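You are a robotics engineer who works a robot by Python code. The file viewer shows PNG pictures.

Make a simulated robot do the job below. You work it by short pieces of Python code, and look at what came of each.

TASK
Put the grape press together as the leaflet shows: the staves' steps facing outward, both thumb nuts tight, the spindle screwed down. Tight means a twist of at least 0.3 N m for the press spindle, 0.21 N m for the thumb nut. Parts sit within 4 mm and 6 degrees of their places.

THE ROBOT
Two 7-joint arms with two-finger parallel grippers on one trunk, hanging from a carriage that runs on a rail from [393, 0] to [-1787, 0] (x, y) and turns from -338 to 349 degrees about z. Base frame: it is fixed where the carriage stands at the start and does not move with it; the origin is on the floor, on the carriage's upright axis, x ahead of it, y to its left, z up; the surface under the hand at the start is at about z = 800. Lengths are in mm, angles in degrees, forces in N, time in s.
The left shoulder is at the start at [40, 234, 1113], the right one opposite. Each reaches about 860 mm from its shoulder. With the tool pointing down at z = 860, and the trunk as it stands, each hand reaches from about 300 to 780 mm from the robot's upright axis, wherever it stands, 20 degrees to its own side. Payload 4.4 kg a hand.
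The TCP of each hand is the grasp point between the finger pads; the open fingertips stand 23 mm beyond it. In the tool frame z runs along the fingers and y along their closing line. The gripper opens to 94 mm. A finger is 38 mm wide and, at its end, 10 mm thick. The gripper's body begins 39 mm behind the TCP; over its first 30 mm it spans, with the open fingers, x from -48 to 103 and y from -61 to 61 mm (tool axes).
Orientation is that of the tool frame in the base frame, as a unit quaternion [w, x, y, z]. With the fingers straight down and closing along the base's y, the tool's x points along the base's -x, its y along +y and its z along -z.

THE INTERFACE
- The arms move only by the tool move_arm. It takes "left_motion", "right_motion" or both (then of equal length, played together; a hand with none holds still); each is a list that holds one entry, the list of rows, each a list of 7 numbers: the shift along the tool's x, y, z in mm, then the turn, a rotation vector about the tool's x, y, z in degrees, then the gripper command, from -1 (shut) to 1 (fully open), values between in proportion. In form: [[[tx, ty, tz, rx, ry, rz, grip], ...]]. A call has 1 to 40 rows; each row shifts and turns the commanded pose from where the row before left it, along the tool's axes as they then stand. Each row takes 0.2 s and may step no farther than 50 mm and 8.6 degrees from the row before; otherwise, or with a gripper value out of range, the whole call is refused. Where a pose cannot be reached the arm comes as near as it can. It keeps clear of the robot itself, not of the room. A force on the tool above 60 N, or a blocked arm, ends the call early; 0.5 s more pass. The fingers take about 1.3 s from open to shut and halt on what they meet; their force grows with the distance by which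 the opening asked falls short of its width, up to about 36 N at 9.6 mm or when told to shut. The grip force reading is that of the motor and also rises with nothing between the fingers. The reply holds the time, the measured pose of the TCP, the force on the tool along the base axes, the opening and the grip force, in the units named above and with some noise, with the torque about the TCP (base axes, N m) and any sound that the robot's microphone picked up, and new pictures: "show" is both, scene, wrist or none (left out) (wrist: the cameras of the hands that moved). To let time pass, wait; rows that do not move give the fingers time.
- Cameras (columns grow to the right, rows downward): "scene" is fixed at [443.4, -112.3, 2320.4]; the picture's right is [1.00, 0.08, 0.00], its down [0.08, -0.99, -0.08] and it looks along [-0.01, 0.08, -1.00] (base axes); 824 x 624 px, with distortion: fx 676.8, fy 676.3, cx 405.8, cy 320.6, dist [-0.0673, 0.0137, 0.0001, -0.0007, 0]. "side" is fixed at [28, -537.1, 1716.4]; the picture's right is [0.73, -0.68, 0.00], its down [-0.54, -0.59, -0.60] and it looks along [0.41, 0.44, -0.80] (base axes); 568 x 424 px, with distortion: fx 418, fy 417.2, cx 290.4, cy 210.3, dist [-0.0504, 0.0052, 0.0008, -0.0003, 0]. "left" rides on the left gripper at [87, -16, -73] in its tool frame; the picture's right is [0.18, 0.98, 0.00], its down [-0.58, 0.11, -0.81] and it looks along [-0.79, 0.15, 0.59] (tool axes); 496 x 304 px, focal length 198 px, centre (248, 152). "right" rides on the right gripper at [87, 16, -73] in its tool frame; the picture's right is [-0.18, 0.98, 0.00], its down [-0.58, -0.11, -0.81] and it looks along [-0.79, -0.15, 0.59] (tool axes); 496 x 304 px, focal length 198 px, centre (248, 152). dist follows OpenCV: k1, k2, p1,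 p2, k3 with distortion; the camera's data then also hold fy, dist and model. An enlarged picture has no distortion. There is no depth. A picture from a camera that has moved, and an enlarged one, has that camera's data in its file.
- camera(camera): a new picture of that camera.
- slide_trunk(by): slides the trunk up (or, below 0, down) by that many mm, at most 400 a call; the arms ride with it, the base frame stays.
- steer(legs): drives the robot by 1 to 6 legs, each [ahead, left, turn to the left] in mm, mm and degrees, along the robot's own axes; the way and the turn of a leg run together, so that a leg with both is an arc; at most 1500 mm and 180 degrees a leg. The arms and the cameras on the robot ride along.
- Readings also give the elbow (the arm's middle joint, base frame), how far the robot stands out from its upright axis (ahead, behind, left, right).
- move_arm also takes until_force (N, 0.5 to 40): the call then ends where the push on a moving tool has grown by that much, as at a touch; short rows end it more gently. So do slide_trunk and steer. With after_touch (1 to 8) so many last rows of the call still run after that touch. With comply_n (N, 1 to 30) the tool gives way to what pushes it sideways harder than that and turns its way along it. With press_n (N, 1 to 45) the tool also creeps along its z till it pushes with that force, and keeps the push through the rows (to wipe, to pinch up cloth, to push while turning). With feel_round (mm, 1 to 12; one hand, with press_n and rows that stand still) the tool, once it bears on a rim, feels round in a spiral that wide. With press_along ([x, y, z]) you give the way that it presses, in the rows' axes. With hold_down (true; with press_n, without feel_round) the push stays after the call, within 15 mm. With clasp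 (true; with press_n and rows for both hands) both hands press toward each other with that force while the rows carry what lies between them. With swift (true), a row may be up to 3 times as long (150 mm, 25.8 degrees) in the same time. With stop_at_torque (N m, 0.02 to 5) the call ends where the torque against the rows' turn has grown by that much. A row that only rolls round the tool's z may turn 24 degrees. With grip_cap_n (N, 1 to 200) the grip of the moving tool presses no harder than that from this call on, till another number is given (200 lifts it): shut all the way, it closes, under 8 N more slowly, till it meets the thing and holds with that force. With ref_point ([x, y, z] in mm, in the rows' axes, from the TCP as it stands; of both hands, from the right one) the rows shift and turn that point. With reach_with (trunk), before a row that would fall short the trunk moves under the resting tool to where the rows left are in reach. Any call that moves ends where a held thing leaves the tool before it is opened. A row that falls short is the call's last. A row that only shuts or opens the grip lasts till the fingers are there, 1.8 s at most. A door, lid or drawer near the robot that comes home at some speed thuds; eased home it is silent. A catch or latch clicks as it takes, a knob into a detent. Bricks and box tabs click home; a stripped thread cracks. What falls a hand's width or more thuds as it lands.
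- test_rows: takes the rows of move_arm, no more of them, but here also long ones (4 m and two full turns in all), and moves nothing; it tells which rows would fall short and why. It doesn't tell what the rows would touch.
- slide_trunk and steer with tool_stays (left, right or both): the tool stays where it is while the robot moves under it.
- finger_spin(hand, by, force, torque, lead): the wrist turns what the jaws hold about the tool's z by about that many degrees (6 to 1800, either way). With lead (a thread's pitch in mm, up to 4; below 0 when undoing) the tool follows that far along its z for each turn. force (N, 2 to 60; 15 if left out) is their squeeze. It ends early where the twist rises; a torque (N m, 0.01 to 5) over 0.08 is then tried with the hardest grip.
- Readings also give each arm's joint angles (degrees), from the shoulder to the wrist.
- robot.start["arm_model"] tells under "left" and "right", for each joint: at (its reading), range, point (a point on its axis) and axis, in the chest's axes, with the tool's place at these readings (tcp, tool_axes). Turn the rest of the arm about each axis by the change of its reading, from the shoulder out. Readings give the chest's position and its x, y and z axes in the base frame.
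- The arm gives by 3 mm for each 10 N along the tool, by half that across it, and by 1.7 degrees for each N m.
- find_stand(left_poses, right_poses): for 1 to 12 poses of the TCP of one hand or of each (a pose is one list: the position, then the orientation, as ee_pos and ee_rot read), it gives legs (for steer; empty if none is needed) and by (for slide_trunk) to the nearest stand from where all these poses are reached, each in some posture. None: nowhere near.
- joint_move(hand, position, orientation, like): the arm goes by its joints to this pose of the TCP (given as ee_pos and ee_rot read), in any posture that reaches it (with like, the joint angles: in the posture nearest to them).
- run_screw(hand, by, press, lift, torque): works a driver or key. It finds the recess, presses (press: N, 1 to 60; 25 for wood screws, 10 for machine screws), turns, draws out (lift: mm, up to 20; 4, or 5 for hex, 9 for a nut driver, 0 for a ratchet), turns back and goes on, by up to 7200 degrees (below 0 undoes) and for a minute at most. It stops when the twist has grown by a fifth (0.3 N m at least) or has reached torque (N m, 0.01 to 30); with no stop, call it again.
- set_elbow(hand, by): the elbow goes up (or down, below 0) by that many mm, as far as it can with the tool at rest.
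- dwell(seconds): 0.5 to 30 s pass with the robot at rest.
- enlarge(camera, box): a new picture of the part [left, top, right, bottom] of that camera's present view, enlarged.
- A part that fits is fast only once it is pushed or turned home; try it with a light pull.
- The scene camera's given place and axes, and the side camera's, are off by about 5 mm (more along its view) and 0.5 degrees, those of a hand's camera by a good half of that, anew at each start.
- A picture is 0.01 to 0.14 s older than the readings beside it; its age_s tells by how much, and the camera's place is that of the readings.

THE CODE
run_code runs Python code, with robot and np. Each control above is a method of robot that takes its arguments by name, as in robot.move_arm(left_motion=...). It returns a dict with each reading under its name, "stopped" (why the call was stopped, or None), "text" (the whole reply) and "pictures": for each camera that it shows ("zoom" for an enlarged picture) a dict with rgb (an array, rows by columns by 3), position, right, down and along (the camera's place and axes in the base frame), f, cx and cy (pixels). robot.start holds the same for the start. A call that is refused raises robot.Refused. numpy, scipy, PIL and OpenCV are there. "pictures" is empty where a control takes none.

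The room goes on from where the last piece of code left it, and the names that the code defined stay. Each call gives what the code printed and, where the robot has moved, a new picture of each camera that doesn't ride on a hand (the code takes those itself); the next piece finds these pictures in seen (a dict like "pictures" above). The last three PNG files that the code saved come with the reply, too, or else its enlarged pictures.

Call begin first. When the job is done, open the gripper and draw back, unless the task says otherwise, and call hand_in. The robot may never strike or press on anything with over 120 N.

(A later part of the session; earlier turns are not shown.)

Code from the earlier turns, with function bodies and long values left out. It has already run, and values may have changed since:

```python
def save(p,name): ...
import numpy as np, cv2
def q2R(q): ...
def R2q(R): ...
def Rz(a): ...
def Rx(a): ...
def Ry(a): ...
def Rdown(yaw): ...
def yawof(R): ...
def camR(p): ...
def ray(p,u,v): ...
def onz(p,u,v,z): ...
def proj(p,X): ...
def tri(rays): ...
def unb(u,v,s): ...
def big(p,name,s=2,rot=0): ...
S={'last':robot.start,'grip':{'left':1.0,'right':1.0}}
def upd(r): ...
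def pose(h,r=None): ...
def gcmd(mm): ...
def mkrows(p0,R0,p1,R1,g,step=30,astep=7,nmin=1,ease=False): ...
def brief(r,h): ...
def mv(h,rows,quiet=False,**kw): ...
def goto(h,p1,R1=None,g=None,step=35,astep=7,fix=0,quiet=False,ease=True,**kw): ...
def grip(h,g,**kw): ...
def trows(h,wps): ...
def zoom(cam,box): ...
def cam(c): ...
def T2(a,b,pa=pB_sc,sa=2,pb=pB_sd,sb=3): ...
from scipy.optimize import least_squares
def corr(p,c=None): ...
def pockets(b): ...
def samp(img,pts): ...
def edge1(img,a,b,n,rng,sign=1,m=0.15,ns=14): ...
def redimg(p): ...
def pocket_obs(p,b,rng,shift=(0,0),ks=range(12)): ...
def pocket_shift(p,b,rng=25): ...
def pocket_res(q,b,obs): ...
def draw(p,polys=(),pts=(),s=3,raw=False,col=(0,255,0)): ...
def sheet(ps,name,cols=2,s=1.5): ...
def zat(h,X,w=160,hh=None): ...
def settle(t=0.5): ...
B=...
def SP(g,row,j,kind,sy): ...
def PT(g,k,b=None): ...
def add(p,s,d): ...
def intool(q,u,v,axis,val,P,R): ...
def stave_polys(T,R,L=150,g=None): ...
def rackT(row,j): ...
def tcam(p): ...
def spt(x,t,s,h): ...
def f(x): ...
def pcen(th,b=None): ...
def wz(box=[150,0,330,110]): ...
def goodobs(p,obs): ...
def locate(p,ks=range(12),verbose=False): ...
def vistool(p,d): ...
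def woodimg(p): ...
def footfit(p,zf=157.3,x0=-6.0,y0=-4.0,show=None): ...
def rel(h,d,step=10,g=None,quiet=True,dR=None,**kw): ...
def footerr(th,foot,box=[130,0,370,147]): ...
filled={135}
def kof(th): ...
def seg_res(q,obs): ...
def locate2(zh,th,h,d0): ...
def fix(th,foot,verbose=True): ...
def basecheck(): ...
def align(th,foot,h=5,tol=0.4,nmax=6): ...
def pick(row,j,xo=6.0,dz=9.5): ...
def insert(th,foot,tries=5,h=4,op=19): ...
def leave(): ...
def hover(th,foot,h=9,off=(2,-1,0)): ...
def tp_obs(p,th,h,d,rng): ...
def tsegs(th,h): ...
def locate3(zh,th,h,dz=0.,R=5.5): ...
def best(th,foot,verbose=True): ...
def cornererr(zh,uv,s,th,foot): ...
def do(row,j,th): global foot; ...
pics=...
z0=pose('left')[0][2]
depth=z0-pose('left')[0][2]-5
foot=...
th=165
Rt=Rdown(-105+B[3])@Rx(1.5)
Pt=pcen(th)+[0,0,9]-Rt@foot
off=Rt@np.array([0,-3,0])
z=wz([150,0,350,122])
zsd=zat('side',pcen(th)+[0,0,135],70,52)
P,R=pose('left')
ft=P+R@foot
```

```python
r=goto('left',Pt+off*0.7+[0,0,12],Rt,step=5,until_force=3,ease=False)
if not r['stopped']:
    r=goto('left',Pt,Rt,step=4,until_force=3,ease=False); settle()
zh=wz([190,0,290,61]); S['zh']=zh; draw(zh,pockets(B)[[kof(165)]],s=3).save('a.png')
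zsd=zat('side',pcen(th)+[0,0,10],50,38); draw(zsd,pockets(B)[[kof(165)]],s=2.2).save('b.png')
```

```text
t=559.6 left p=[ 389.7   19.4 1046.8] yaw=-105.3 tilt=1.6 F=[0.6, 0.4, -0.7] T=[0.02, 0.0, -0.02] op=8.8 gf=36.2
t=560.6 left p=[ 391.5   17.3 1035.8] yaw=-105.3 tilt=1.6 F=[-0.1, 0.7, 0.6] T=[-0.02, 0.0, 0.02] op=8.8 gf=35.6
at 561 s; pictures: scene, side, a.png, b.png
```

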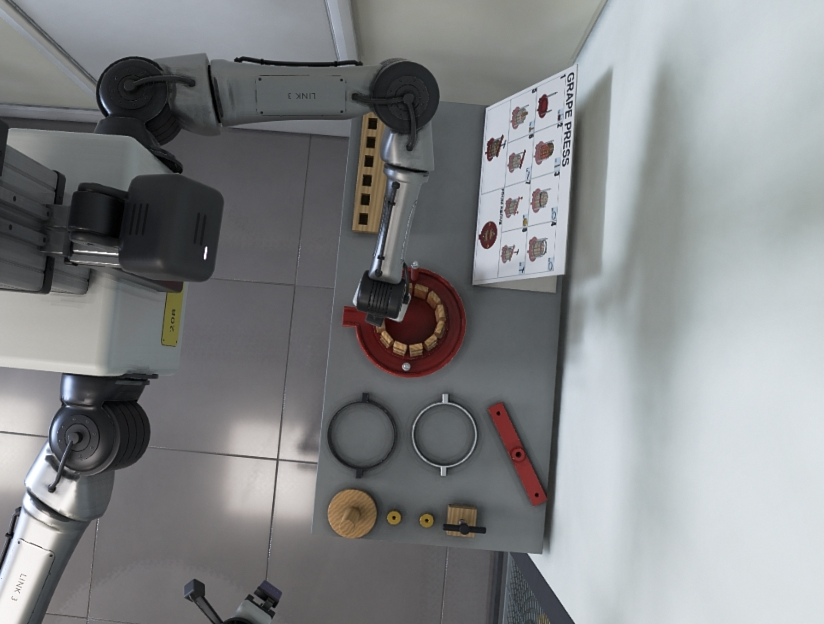

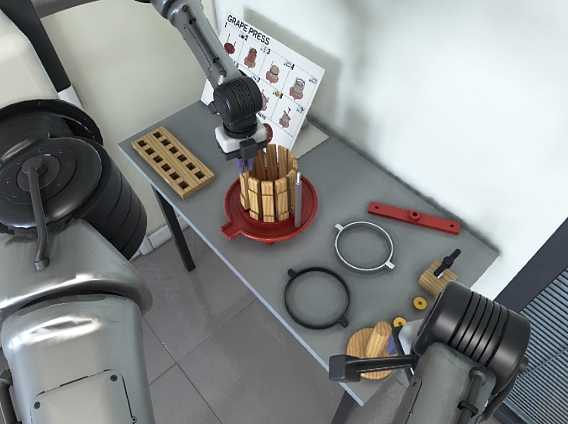

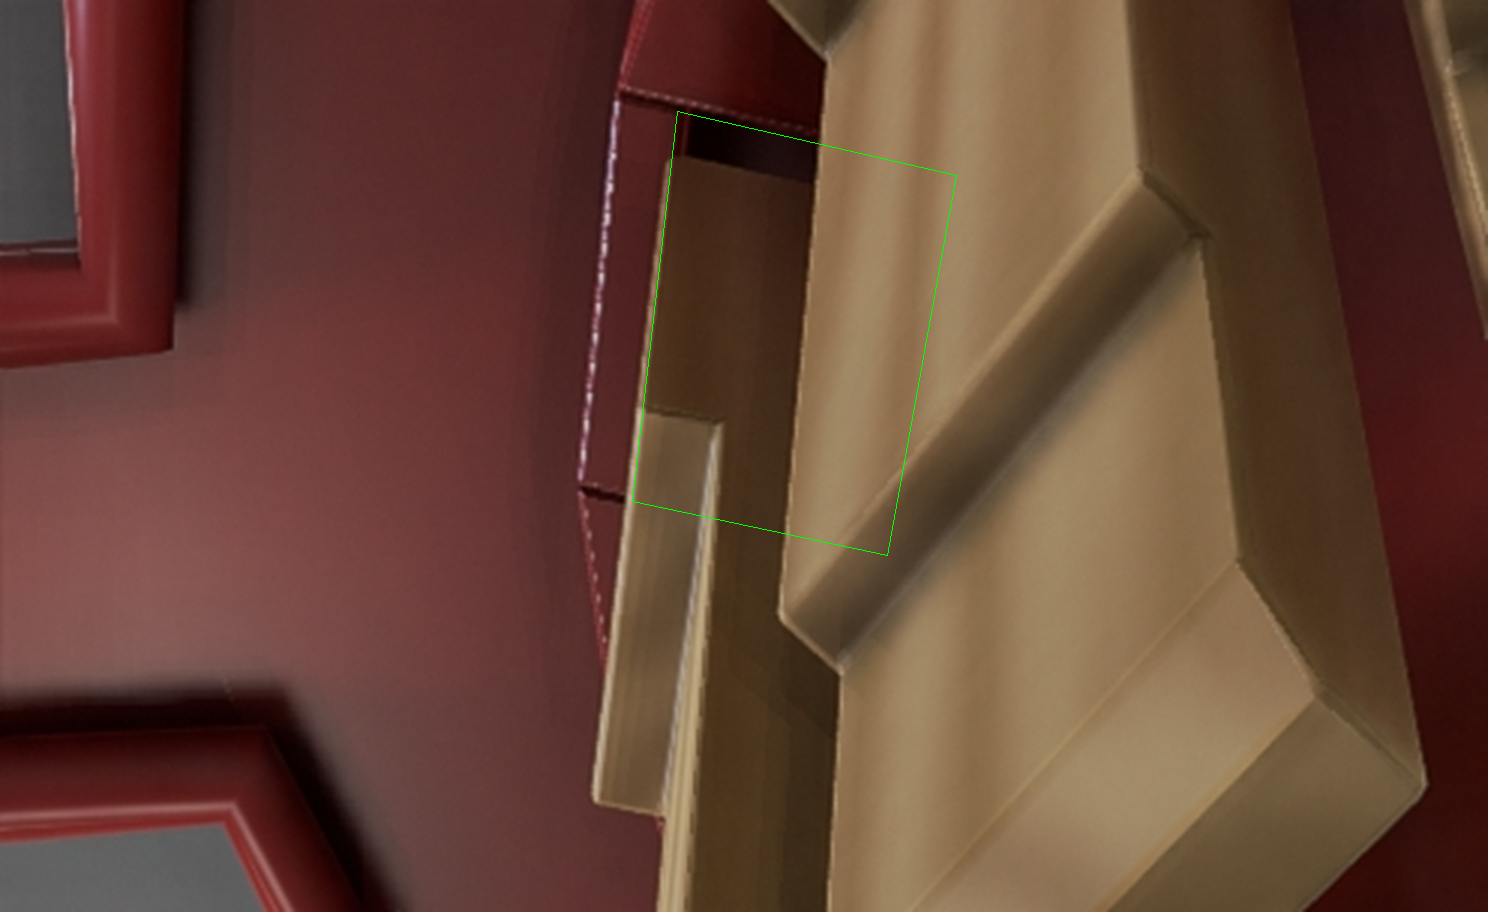

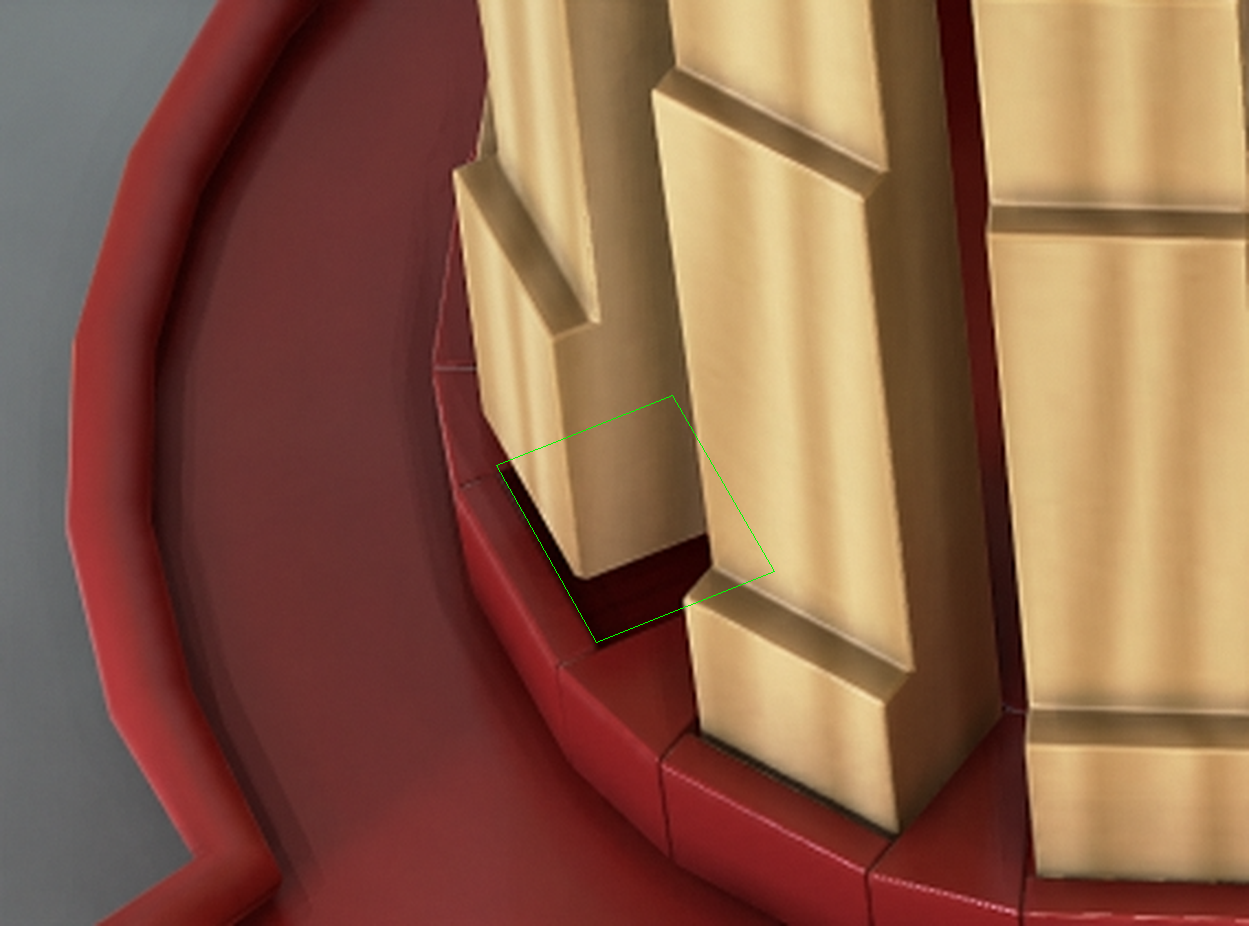

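```python
e=cornererr(S['zh'],(686,105),3,th,foot); print(e)
rel('left',[-e[0],-e[1],-(e[2]-5)],step=2.5); settle()
zh=wz([190,0,290,61]); S['zh']=zh; draw(zh,pockets(B)[[kof(165)]],s=3).save('a.png')
```

```text
corner err [ 1.13 -2.17 -9.25]
[-1.56  1.55  9.32]
at 562 s; pictures: scene, side, a.png
```

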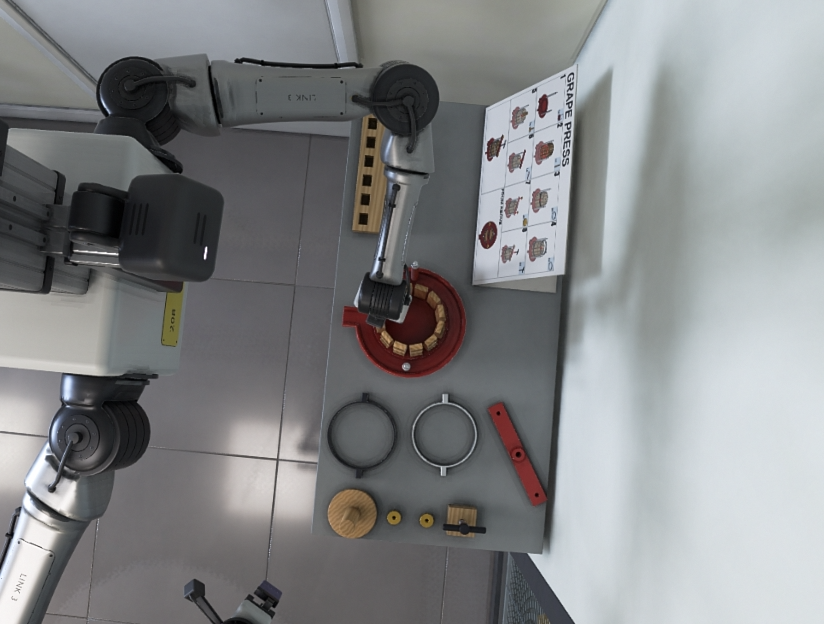

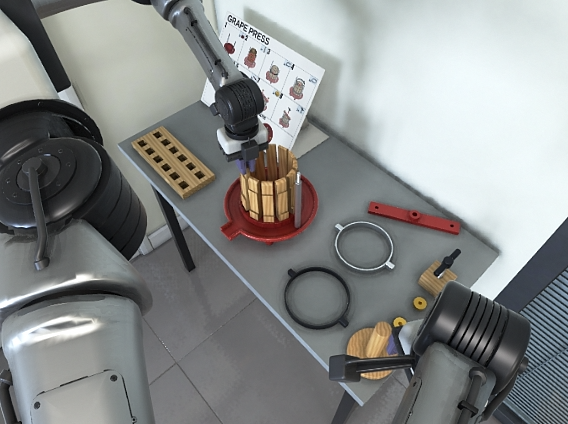

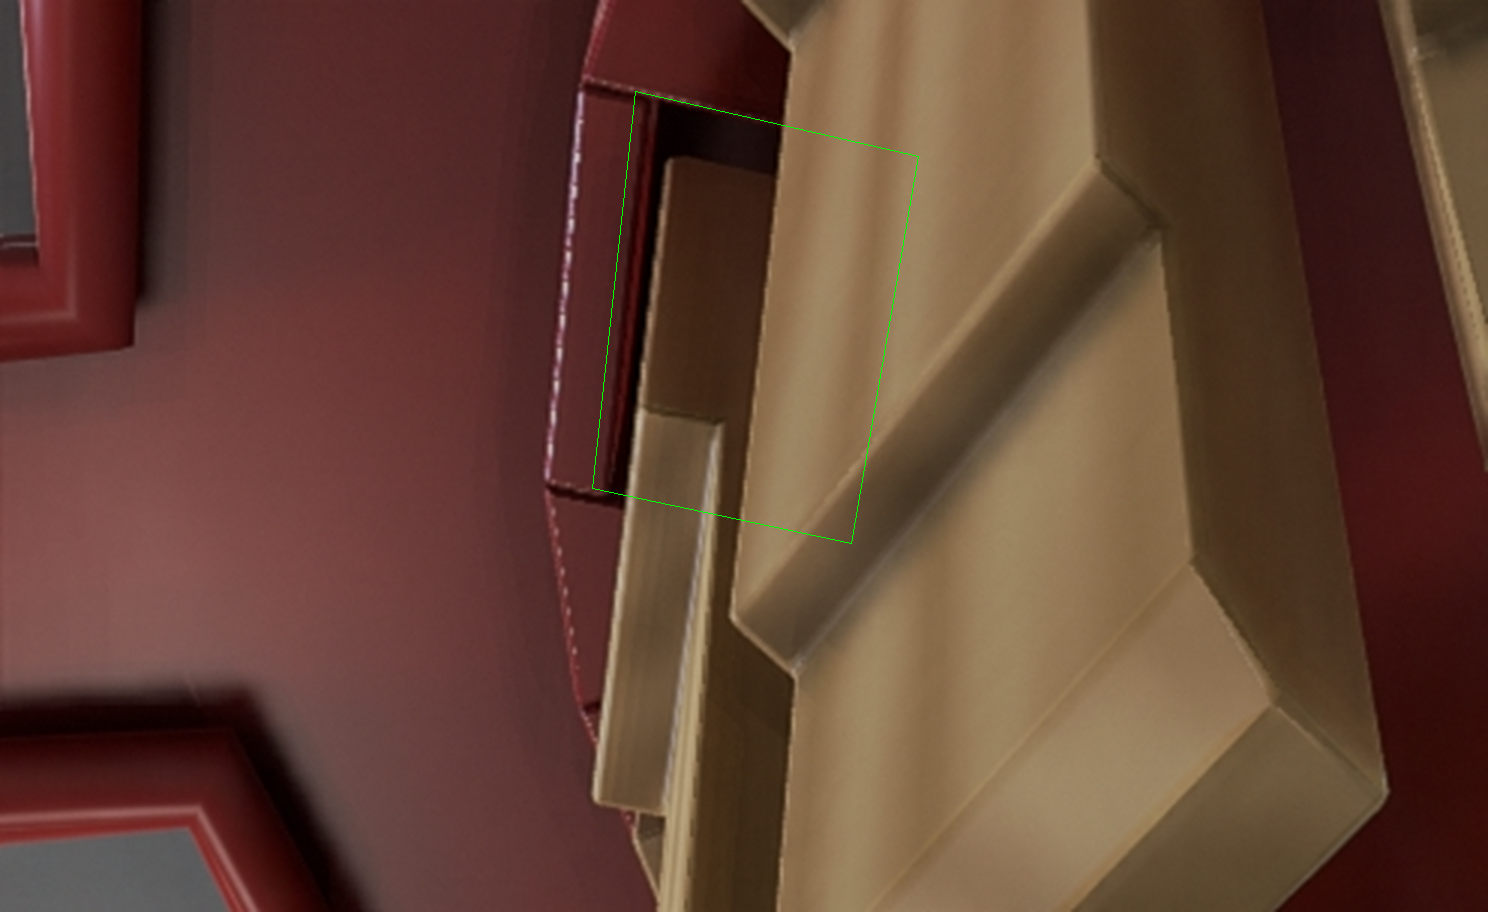

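```python
e=cornererr(S['zh'],(651,95),3,th,foot); print(e)
z0=pose('left')[0][2]; h=e[2]
rel('left',[-0.8*e[0],-0.8*e[1],-(h-3)],step=2.5)
r=rel('left',[0,0,-24],step=2,until_force=3); settle()
depth=z0-pose('left')[0][2]-h; print(depth)
big(wz([130,0,370,147]),'a.png',2.5)
zsd=zat('side',pcen(th)+[0,0,70],110,82); big(zsd,'b.png',2.2)
```

```text
corner err [-0.24  0.35 -5.38]
[ 0.41 -0.38  5.37]
t=566.0 left p=[ 391.4   16.8 1008.1] yaw=-105.2 tilt=1.6 F=[-0.7, 0.0, 1.2] T=[0.02, 0.05, 0.0] op=8.8 gf=35.7 STOP:stopped in row 12 (left hand): the force on the tool changed by as much as was asked; the commanded pose now lies on the row's line, as far along as the tool got
16.634269467587046
at 566 s; pictures: scene, side, a.png, b.png
```

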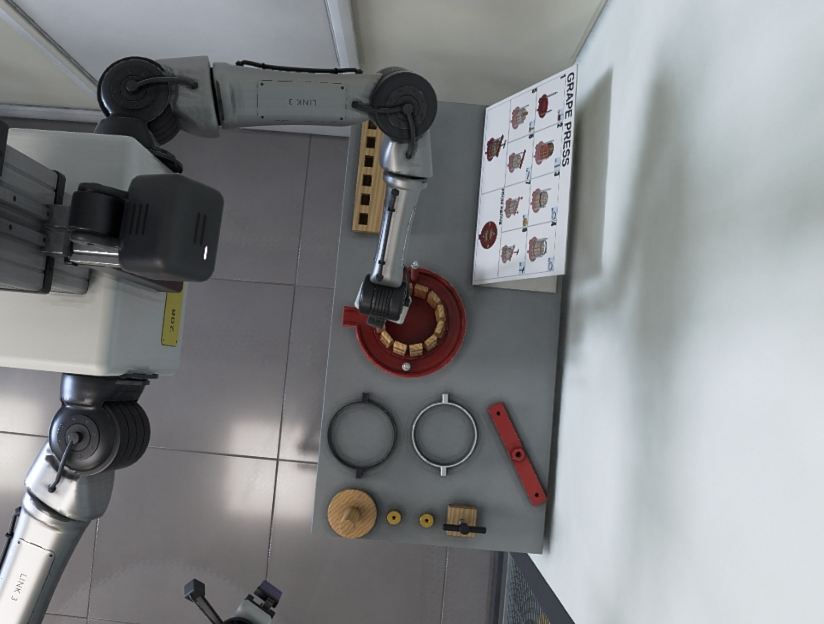

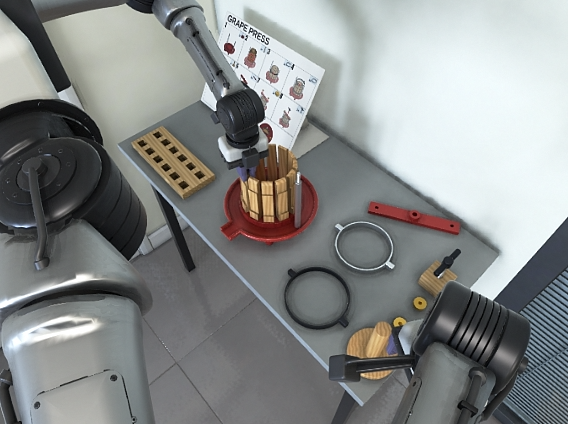

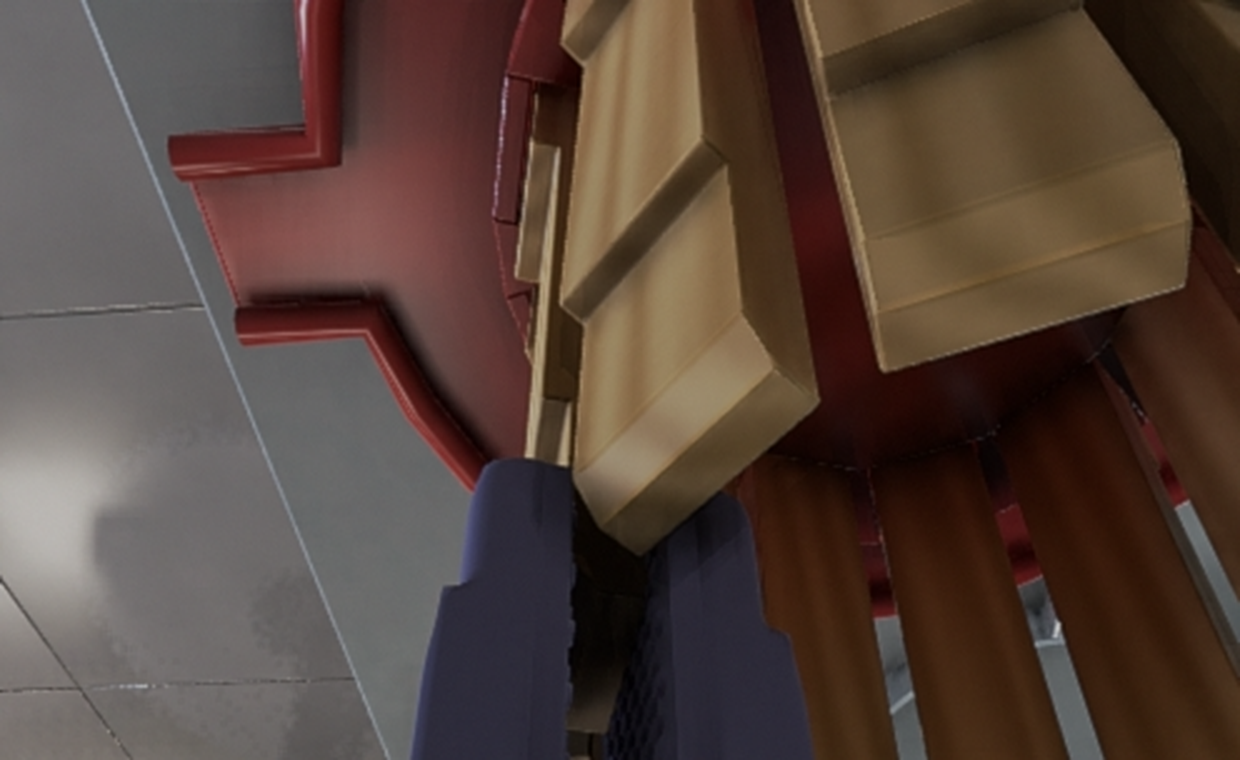

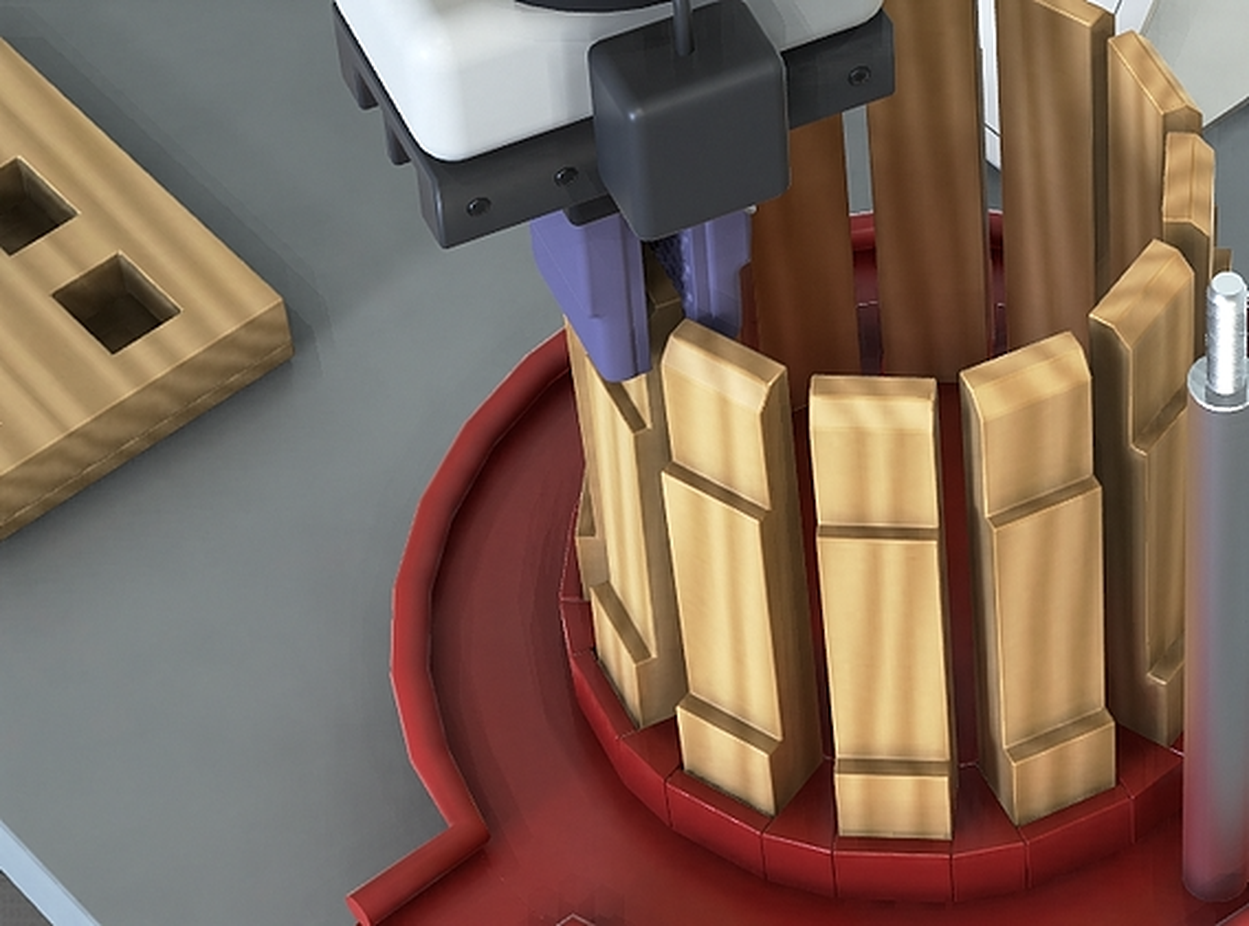

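```python
grip('left',gcmd(24),quiet=True); settle(); rel('left',[0,0,24],step=6); filled.add(th)
leave(); goto('left',[400,400,1150],-90)
zc=zoom('scene',[355,270,465,370]); zc['cam']='scene'; big(zc,'a.png',1.7); zring=zc
zhp=zoom('scene',[322,385,487,485]); zhp['cam']='scene'; big(zhp,'b.png',2)
zhs=zoom('side',[275,215,405,340]); zhs['cam']='side'; big(zhs,'c.png',3)
```

```text
t=575.2 left p=[ 399.5  401.6 1149.6] yaw=-89.8 tilt=0.2 F=[-0.2, -0.1, 0.0] T=[0.01, -0.01, 0.0] op=23.9 gf=0.0
at 575 s; pictures: scene, side, a.png, b.png, c.png
```

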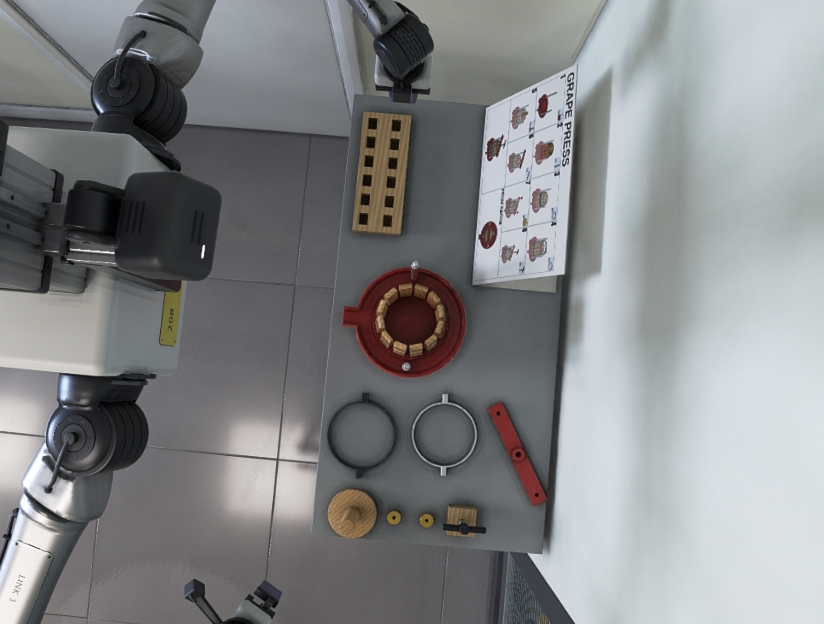

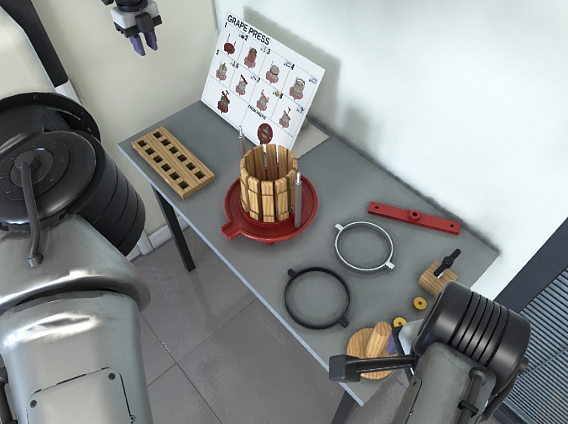

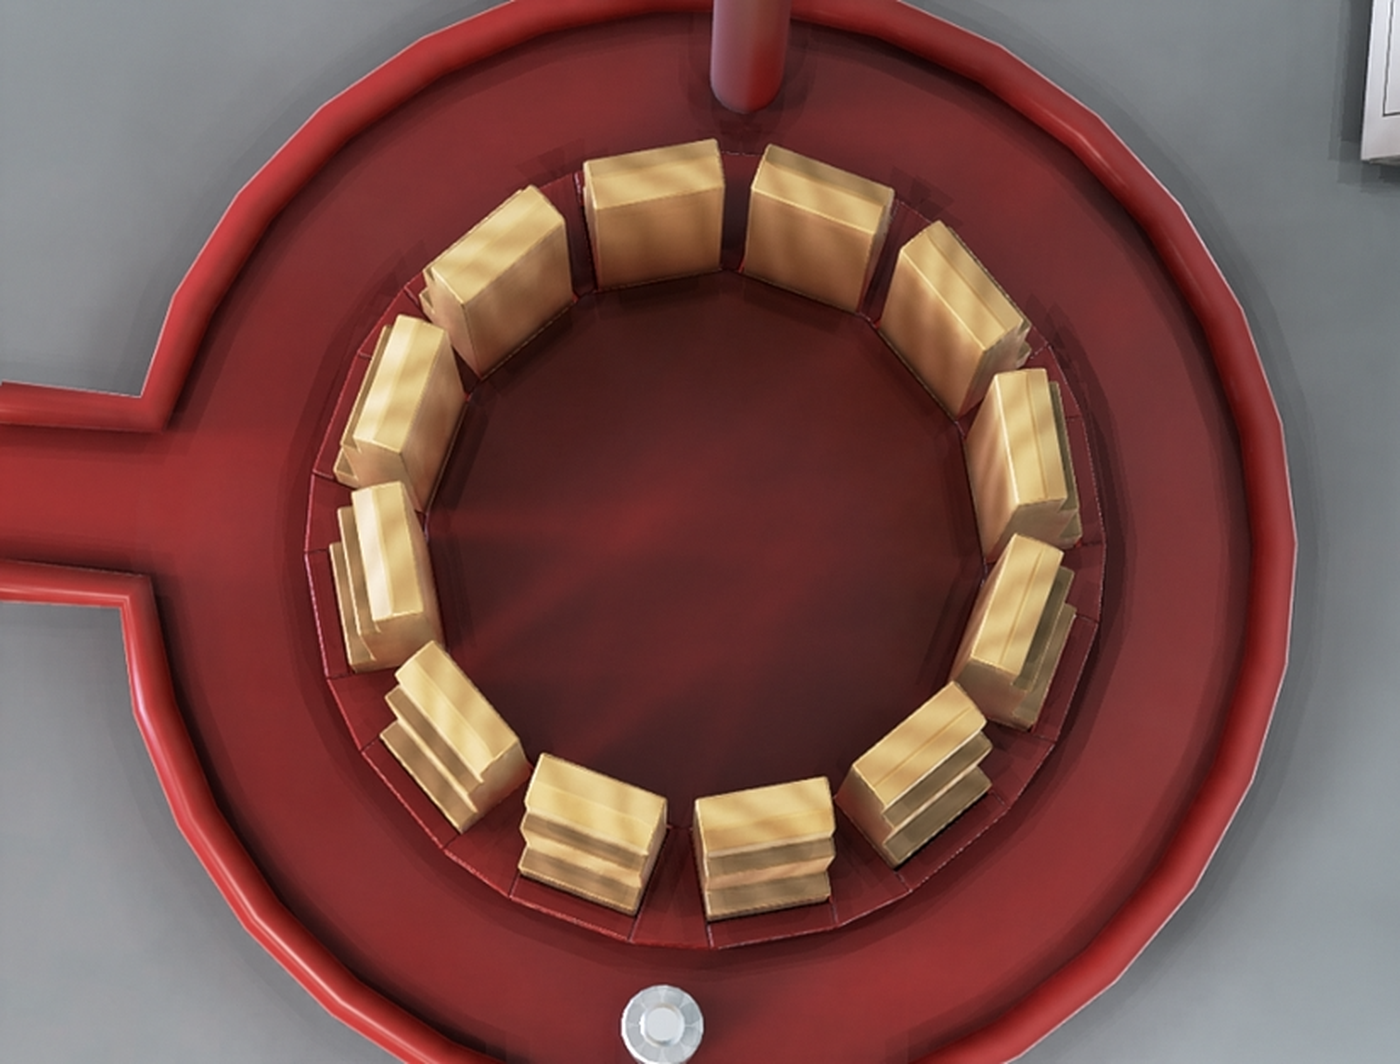

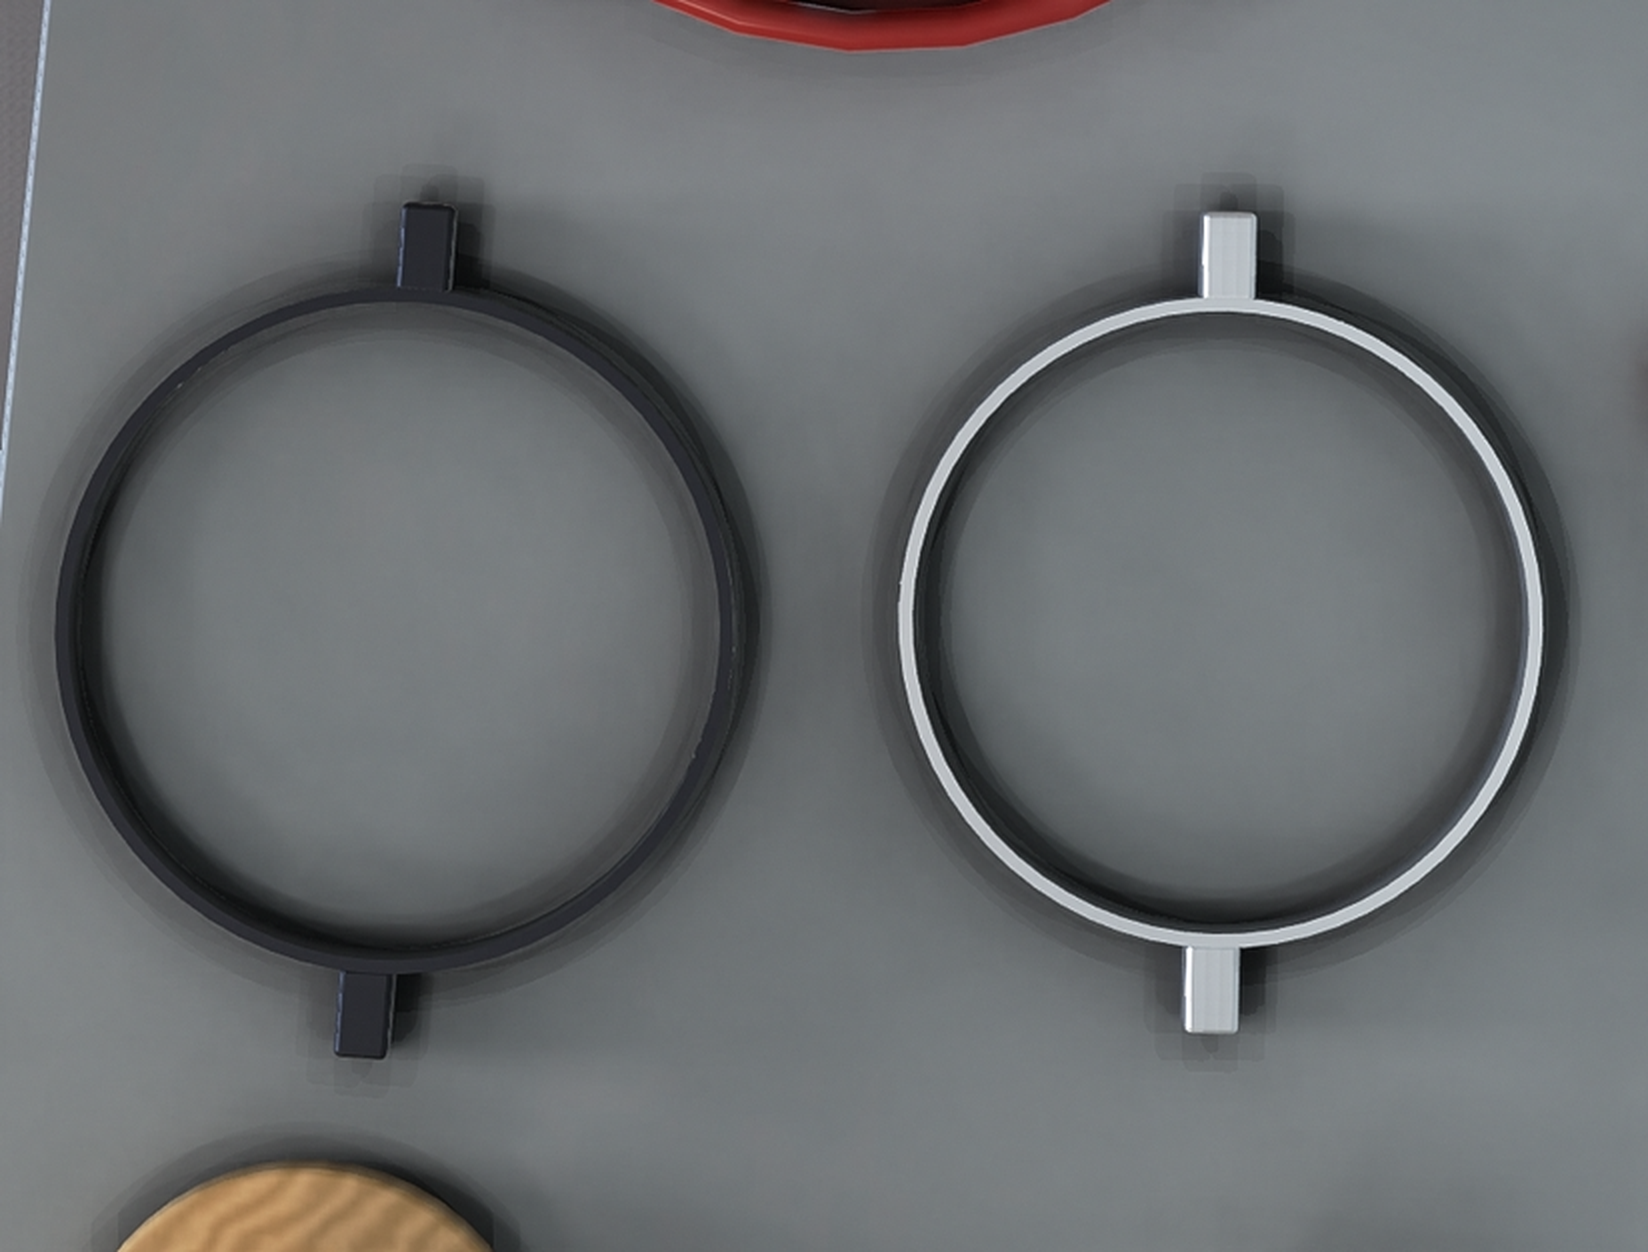

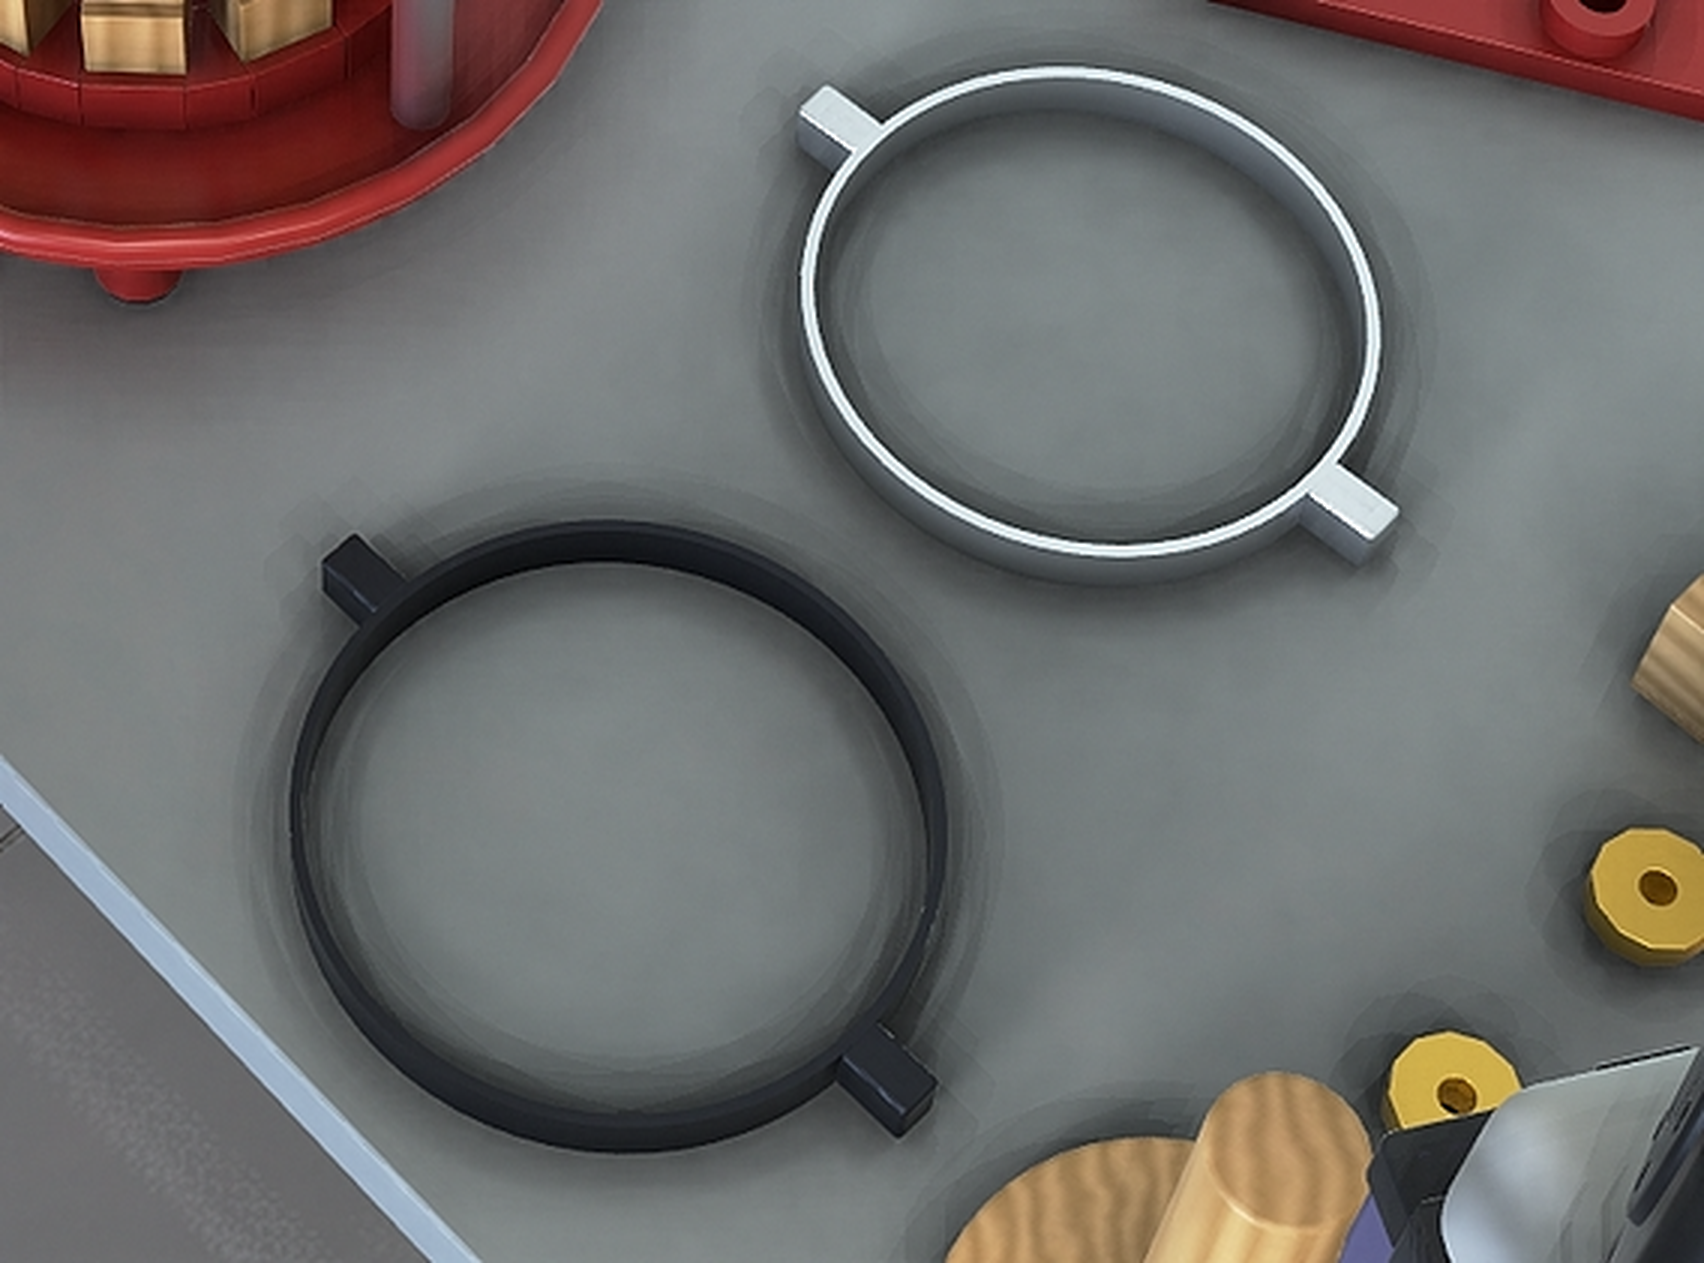

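```python
def TT(pa,a,sa,pb,b,sb):
    X,e=tri([ray(corr(pa),*unb(*a,sa)),ray(corr(pb),*unb(*b,sb))]); return X,round(e[0],1)
for n,a,b in [('blk +y lug -x',(403,202),(323,560)),('blk +y lug +x',(457,205),(357,534)),('blk -y lug -x',(334,1055),(902,1112)),('blk -y lug +x',(387,1060),(937,1082)),
              ('sil +y -x',(1203,211),(799,109)),('sil +y +x',(1257,212),(828,85)),('sil -y -x',(1184,1032),(1370,541)),('sil -y +x',(1238,1034),(1399,508))]:
    print(n,TT(zhp,a,2,zhs,b,3))
def circ(c,r,n=72,R=np.eye(3),a0=0,a1=360):
    a=np.radians(np.linspace(a0,a1,n,endpoint=(a1-a0<360))); return np.array(c)+np.c_[r*np.cos(a),r*np.sin(a),0*a]@R.T
def gray(p): return p['rgb'].astype(float).mean(2)
def circ_edges(p,c,r,sign,rng=4,img=None,n=72,R=np.eye(3),a0=0,a1=360,thr=4):
    q=corr(p); img=gray(p) if img is None else img; out=[]
    for a in np.linspace(a0,a1,n,endpoint=False):
        A_,B_=circ(c,r,2,R,a-0.8,a+0.8); O_=circ(c,r+1,2,R,a,a+1)[0]
        u,v,o=proj(q,[A_,B_,O_]); nn=np.array([v[1]-u[1],u[0]-v[0]]); nn/=np.linalg.norm(nn); nn=nn if nn@(o-(u+v)/2)>0 else -nn
        e=edge1(img,u,v,nn,rng,sign=sign,m=0,ns=5)
        if e and e[1]>thr: out.append(e[0])
    return np.array(out)
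def fitcirc(p,pts,z):
    q=corr(p); X=np.array([onz(q,u,v,z) for u,v in pts]); c=X.mean(0)
    s=least_squares(lambda x:np.hypot(X[:,0]-x[0],X[:,1]-x[1])-x[2],[c[0],c[1],np.hypot(*(X[0]-c)[:2])],loss='cauchy',f_scale=0.2); return s.x,np.median(np.abs(s.fun)),len(X)
ZT=811
for nm,uv,r,sg in [('blk',(395,630),73,-1),('sil',(1221,622),69.3,1)]:
    c=onz(corr(zhp),*unb(*uv,2),ZT)
    print(nm,c,fitcirc(zhp,circ_edges(zhp,c,r,sg,3),ZT),fitcirc(zhp,circ_edges(zhp,c,r+3,-sg,3),ZT))
# stave top inner corners
for uv in [(600,210),(722,186),(752,190),(875,230),(897,254),(984,351),(995,376),(1020,502),(1015,535),(968,657),(955,684),(852,766),(828,778),(695,800),(666,797),(541,755),(522,744),(433,641),(422,610),(401,481),(400,453),(446,333),(464,303),(564,222)]:
    X=onz(corr(zring),*unb(*uv,1.7),997.3)-B[:3]; print(round(np.degrees(np.arctan2(X[1],X[0]))%360),round(np.hypot(X[0],X[1]),1),end=' | ')
z=zoom('scene',[320,480,495,548]); z['cam']='scene'; zparts=z; big(z,'a.png',2)
z=zoom('scene',[470,395,560,512]); z['cam']='scene'; zbar=z; big(z,'b.png',2)
z=zoom('side',[360,190,475,275]); z['cam']='side'; zbars=z; big(z,'c.png',3)
```

```text
blk +y lug -x (array([ 354.29, -163.31,  815.45]), 0.3)
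blk +y lug +x (array([ 366.11, -162.81,  813.09]), 0.1)
blk -y lug -x (array([ 356.15, -351.38,  816.73]), 0.5)
blk -y lug +x (array([ 367.74, -351.62,  814.65]), 0.7)
sil +y -x (array([ 533.  , -149.4 ,  815.86]), 0.2)
sil +y +x (array([ 545.12, -148.51,  814.03]), 0.1)
sil -y -x (array([ 543.6 , -329.92,  815.2 ]), 0.6)
sil -y +x (array([ 555.48, -329.12,  815.87]), 0.7)
blk [ 360.91 -258.23  811.  ] (array([ 360.61, -258.07,   72.85]), np.float64(0.030925435910475585), 35) (array([ 360.63, -258.02,   75.92]), np.float64(0.04065377665099135), 58)
sil [ 544.86 -240.19  811.  ] (array([ 544.71, -239.99,   68.94]), np.float64(0.019098549280712973), 72) (array([ 544.71, -239.98,   72.06]), np.float64(0.020123686935363594), 71)
116 56.6 | 93 57.3 | 87 57.0 | 63 57.9 | 57 56.5 | 32 57.5 | 27 57.4 | 3 57.7 | 357 57.3 | 332 57.0 | 327 58.0 | 302 57.6 | 297 57.7 | 272 57.6 | 267 57.5 | 242 58.3 | 238 58.7 | 214 58.6 | 208 58.0 | 183 57.6 | 178 58.2 | 154 57.5 | 148 57.9 | 123 57.4 |
at 575 s; pictures: a.png, b.png, c.png
```

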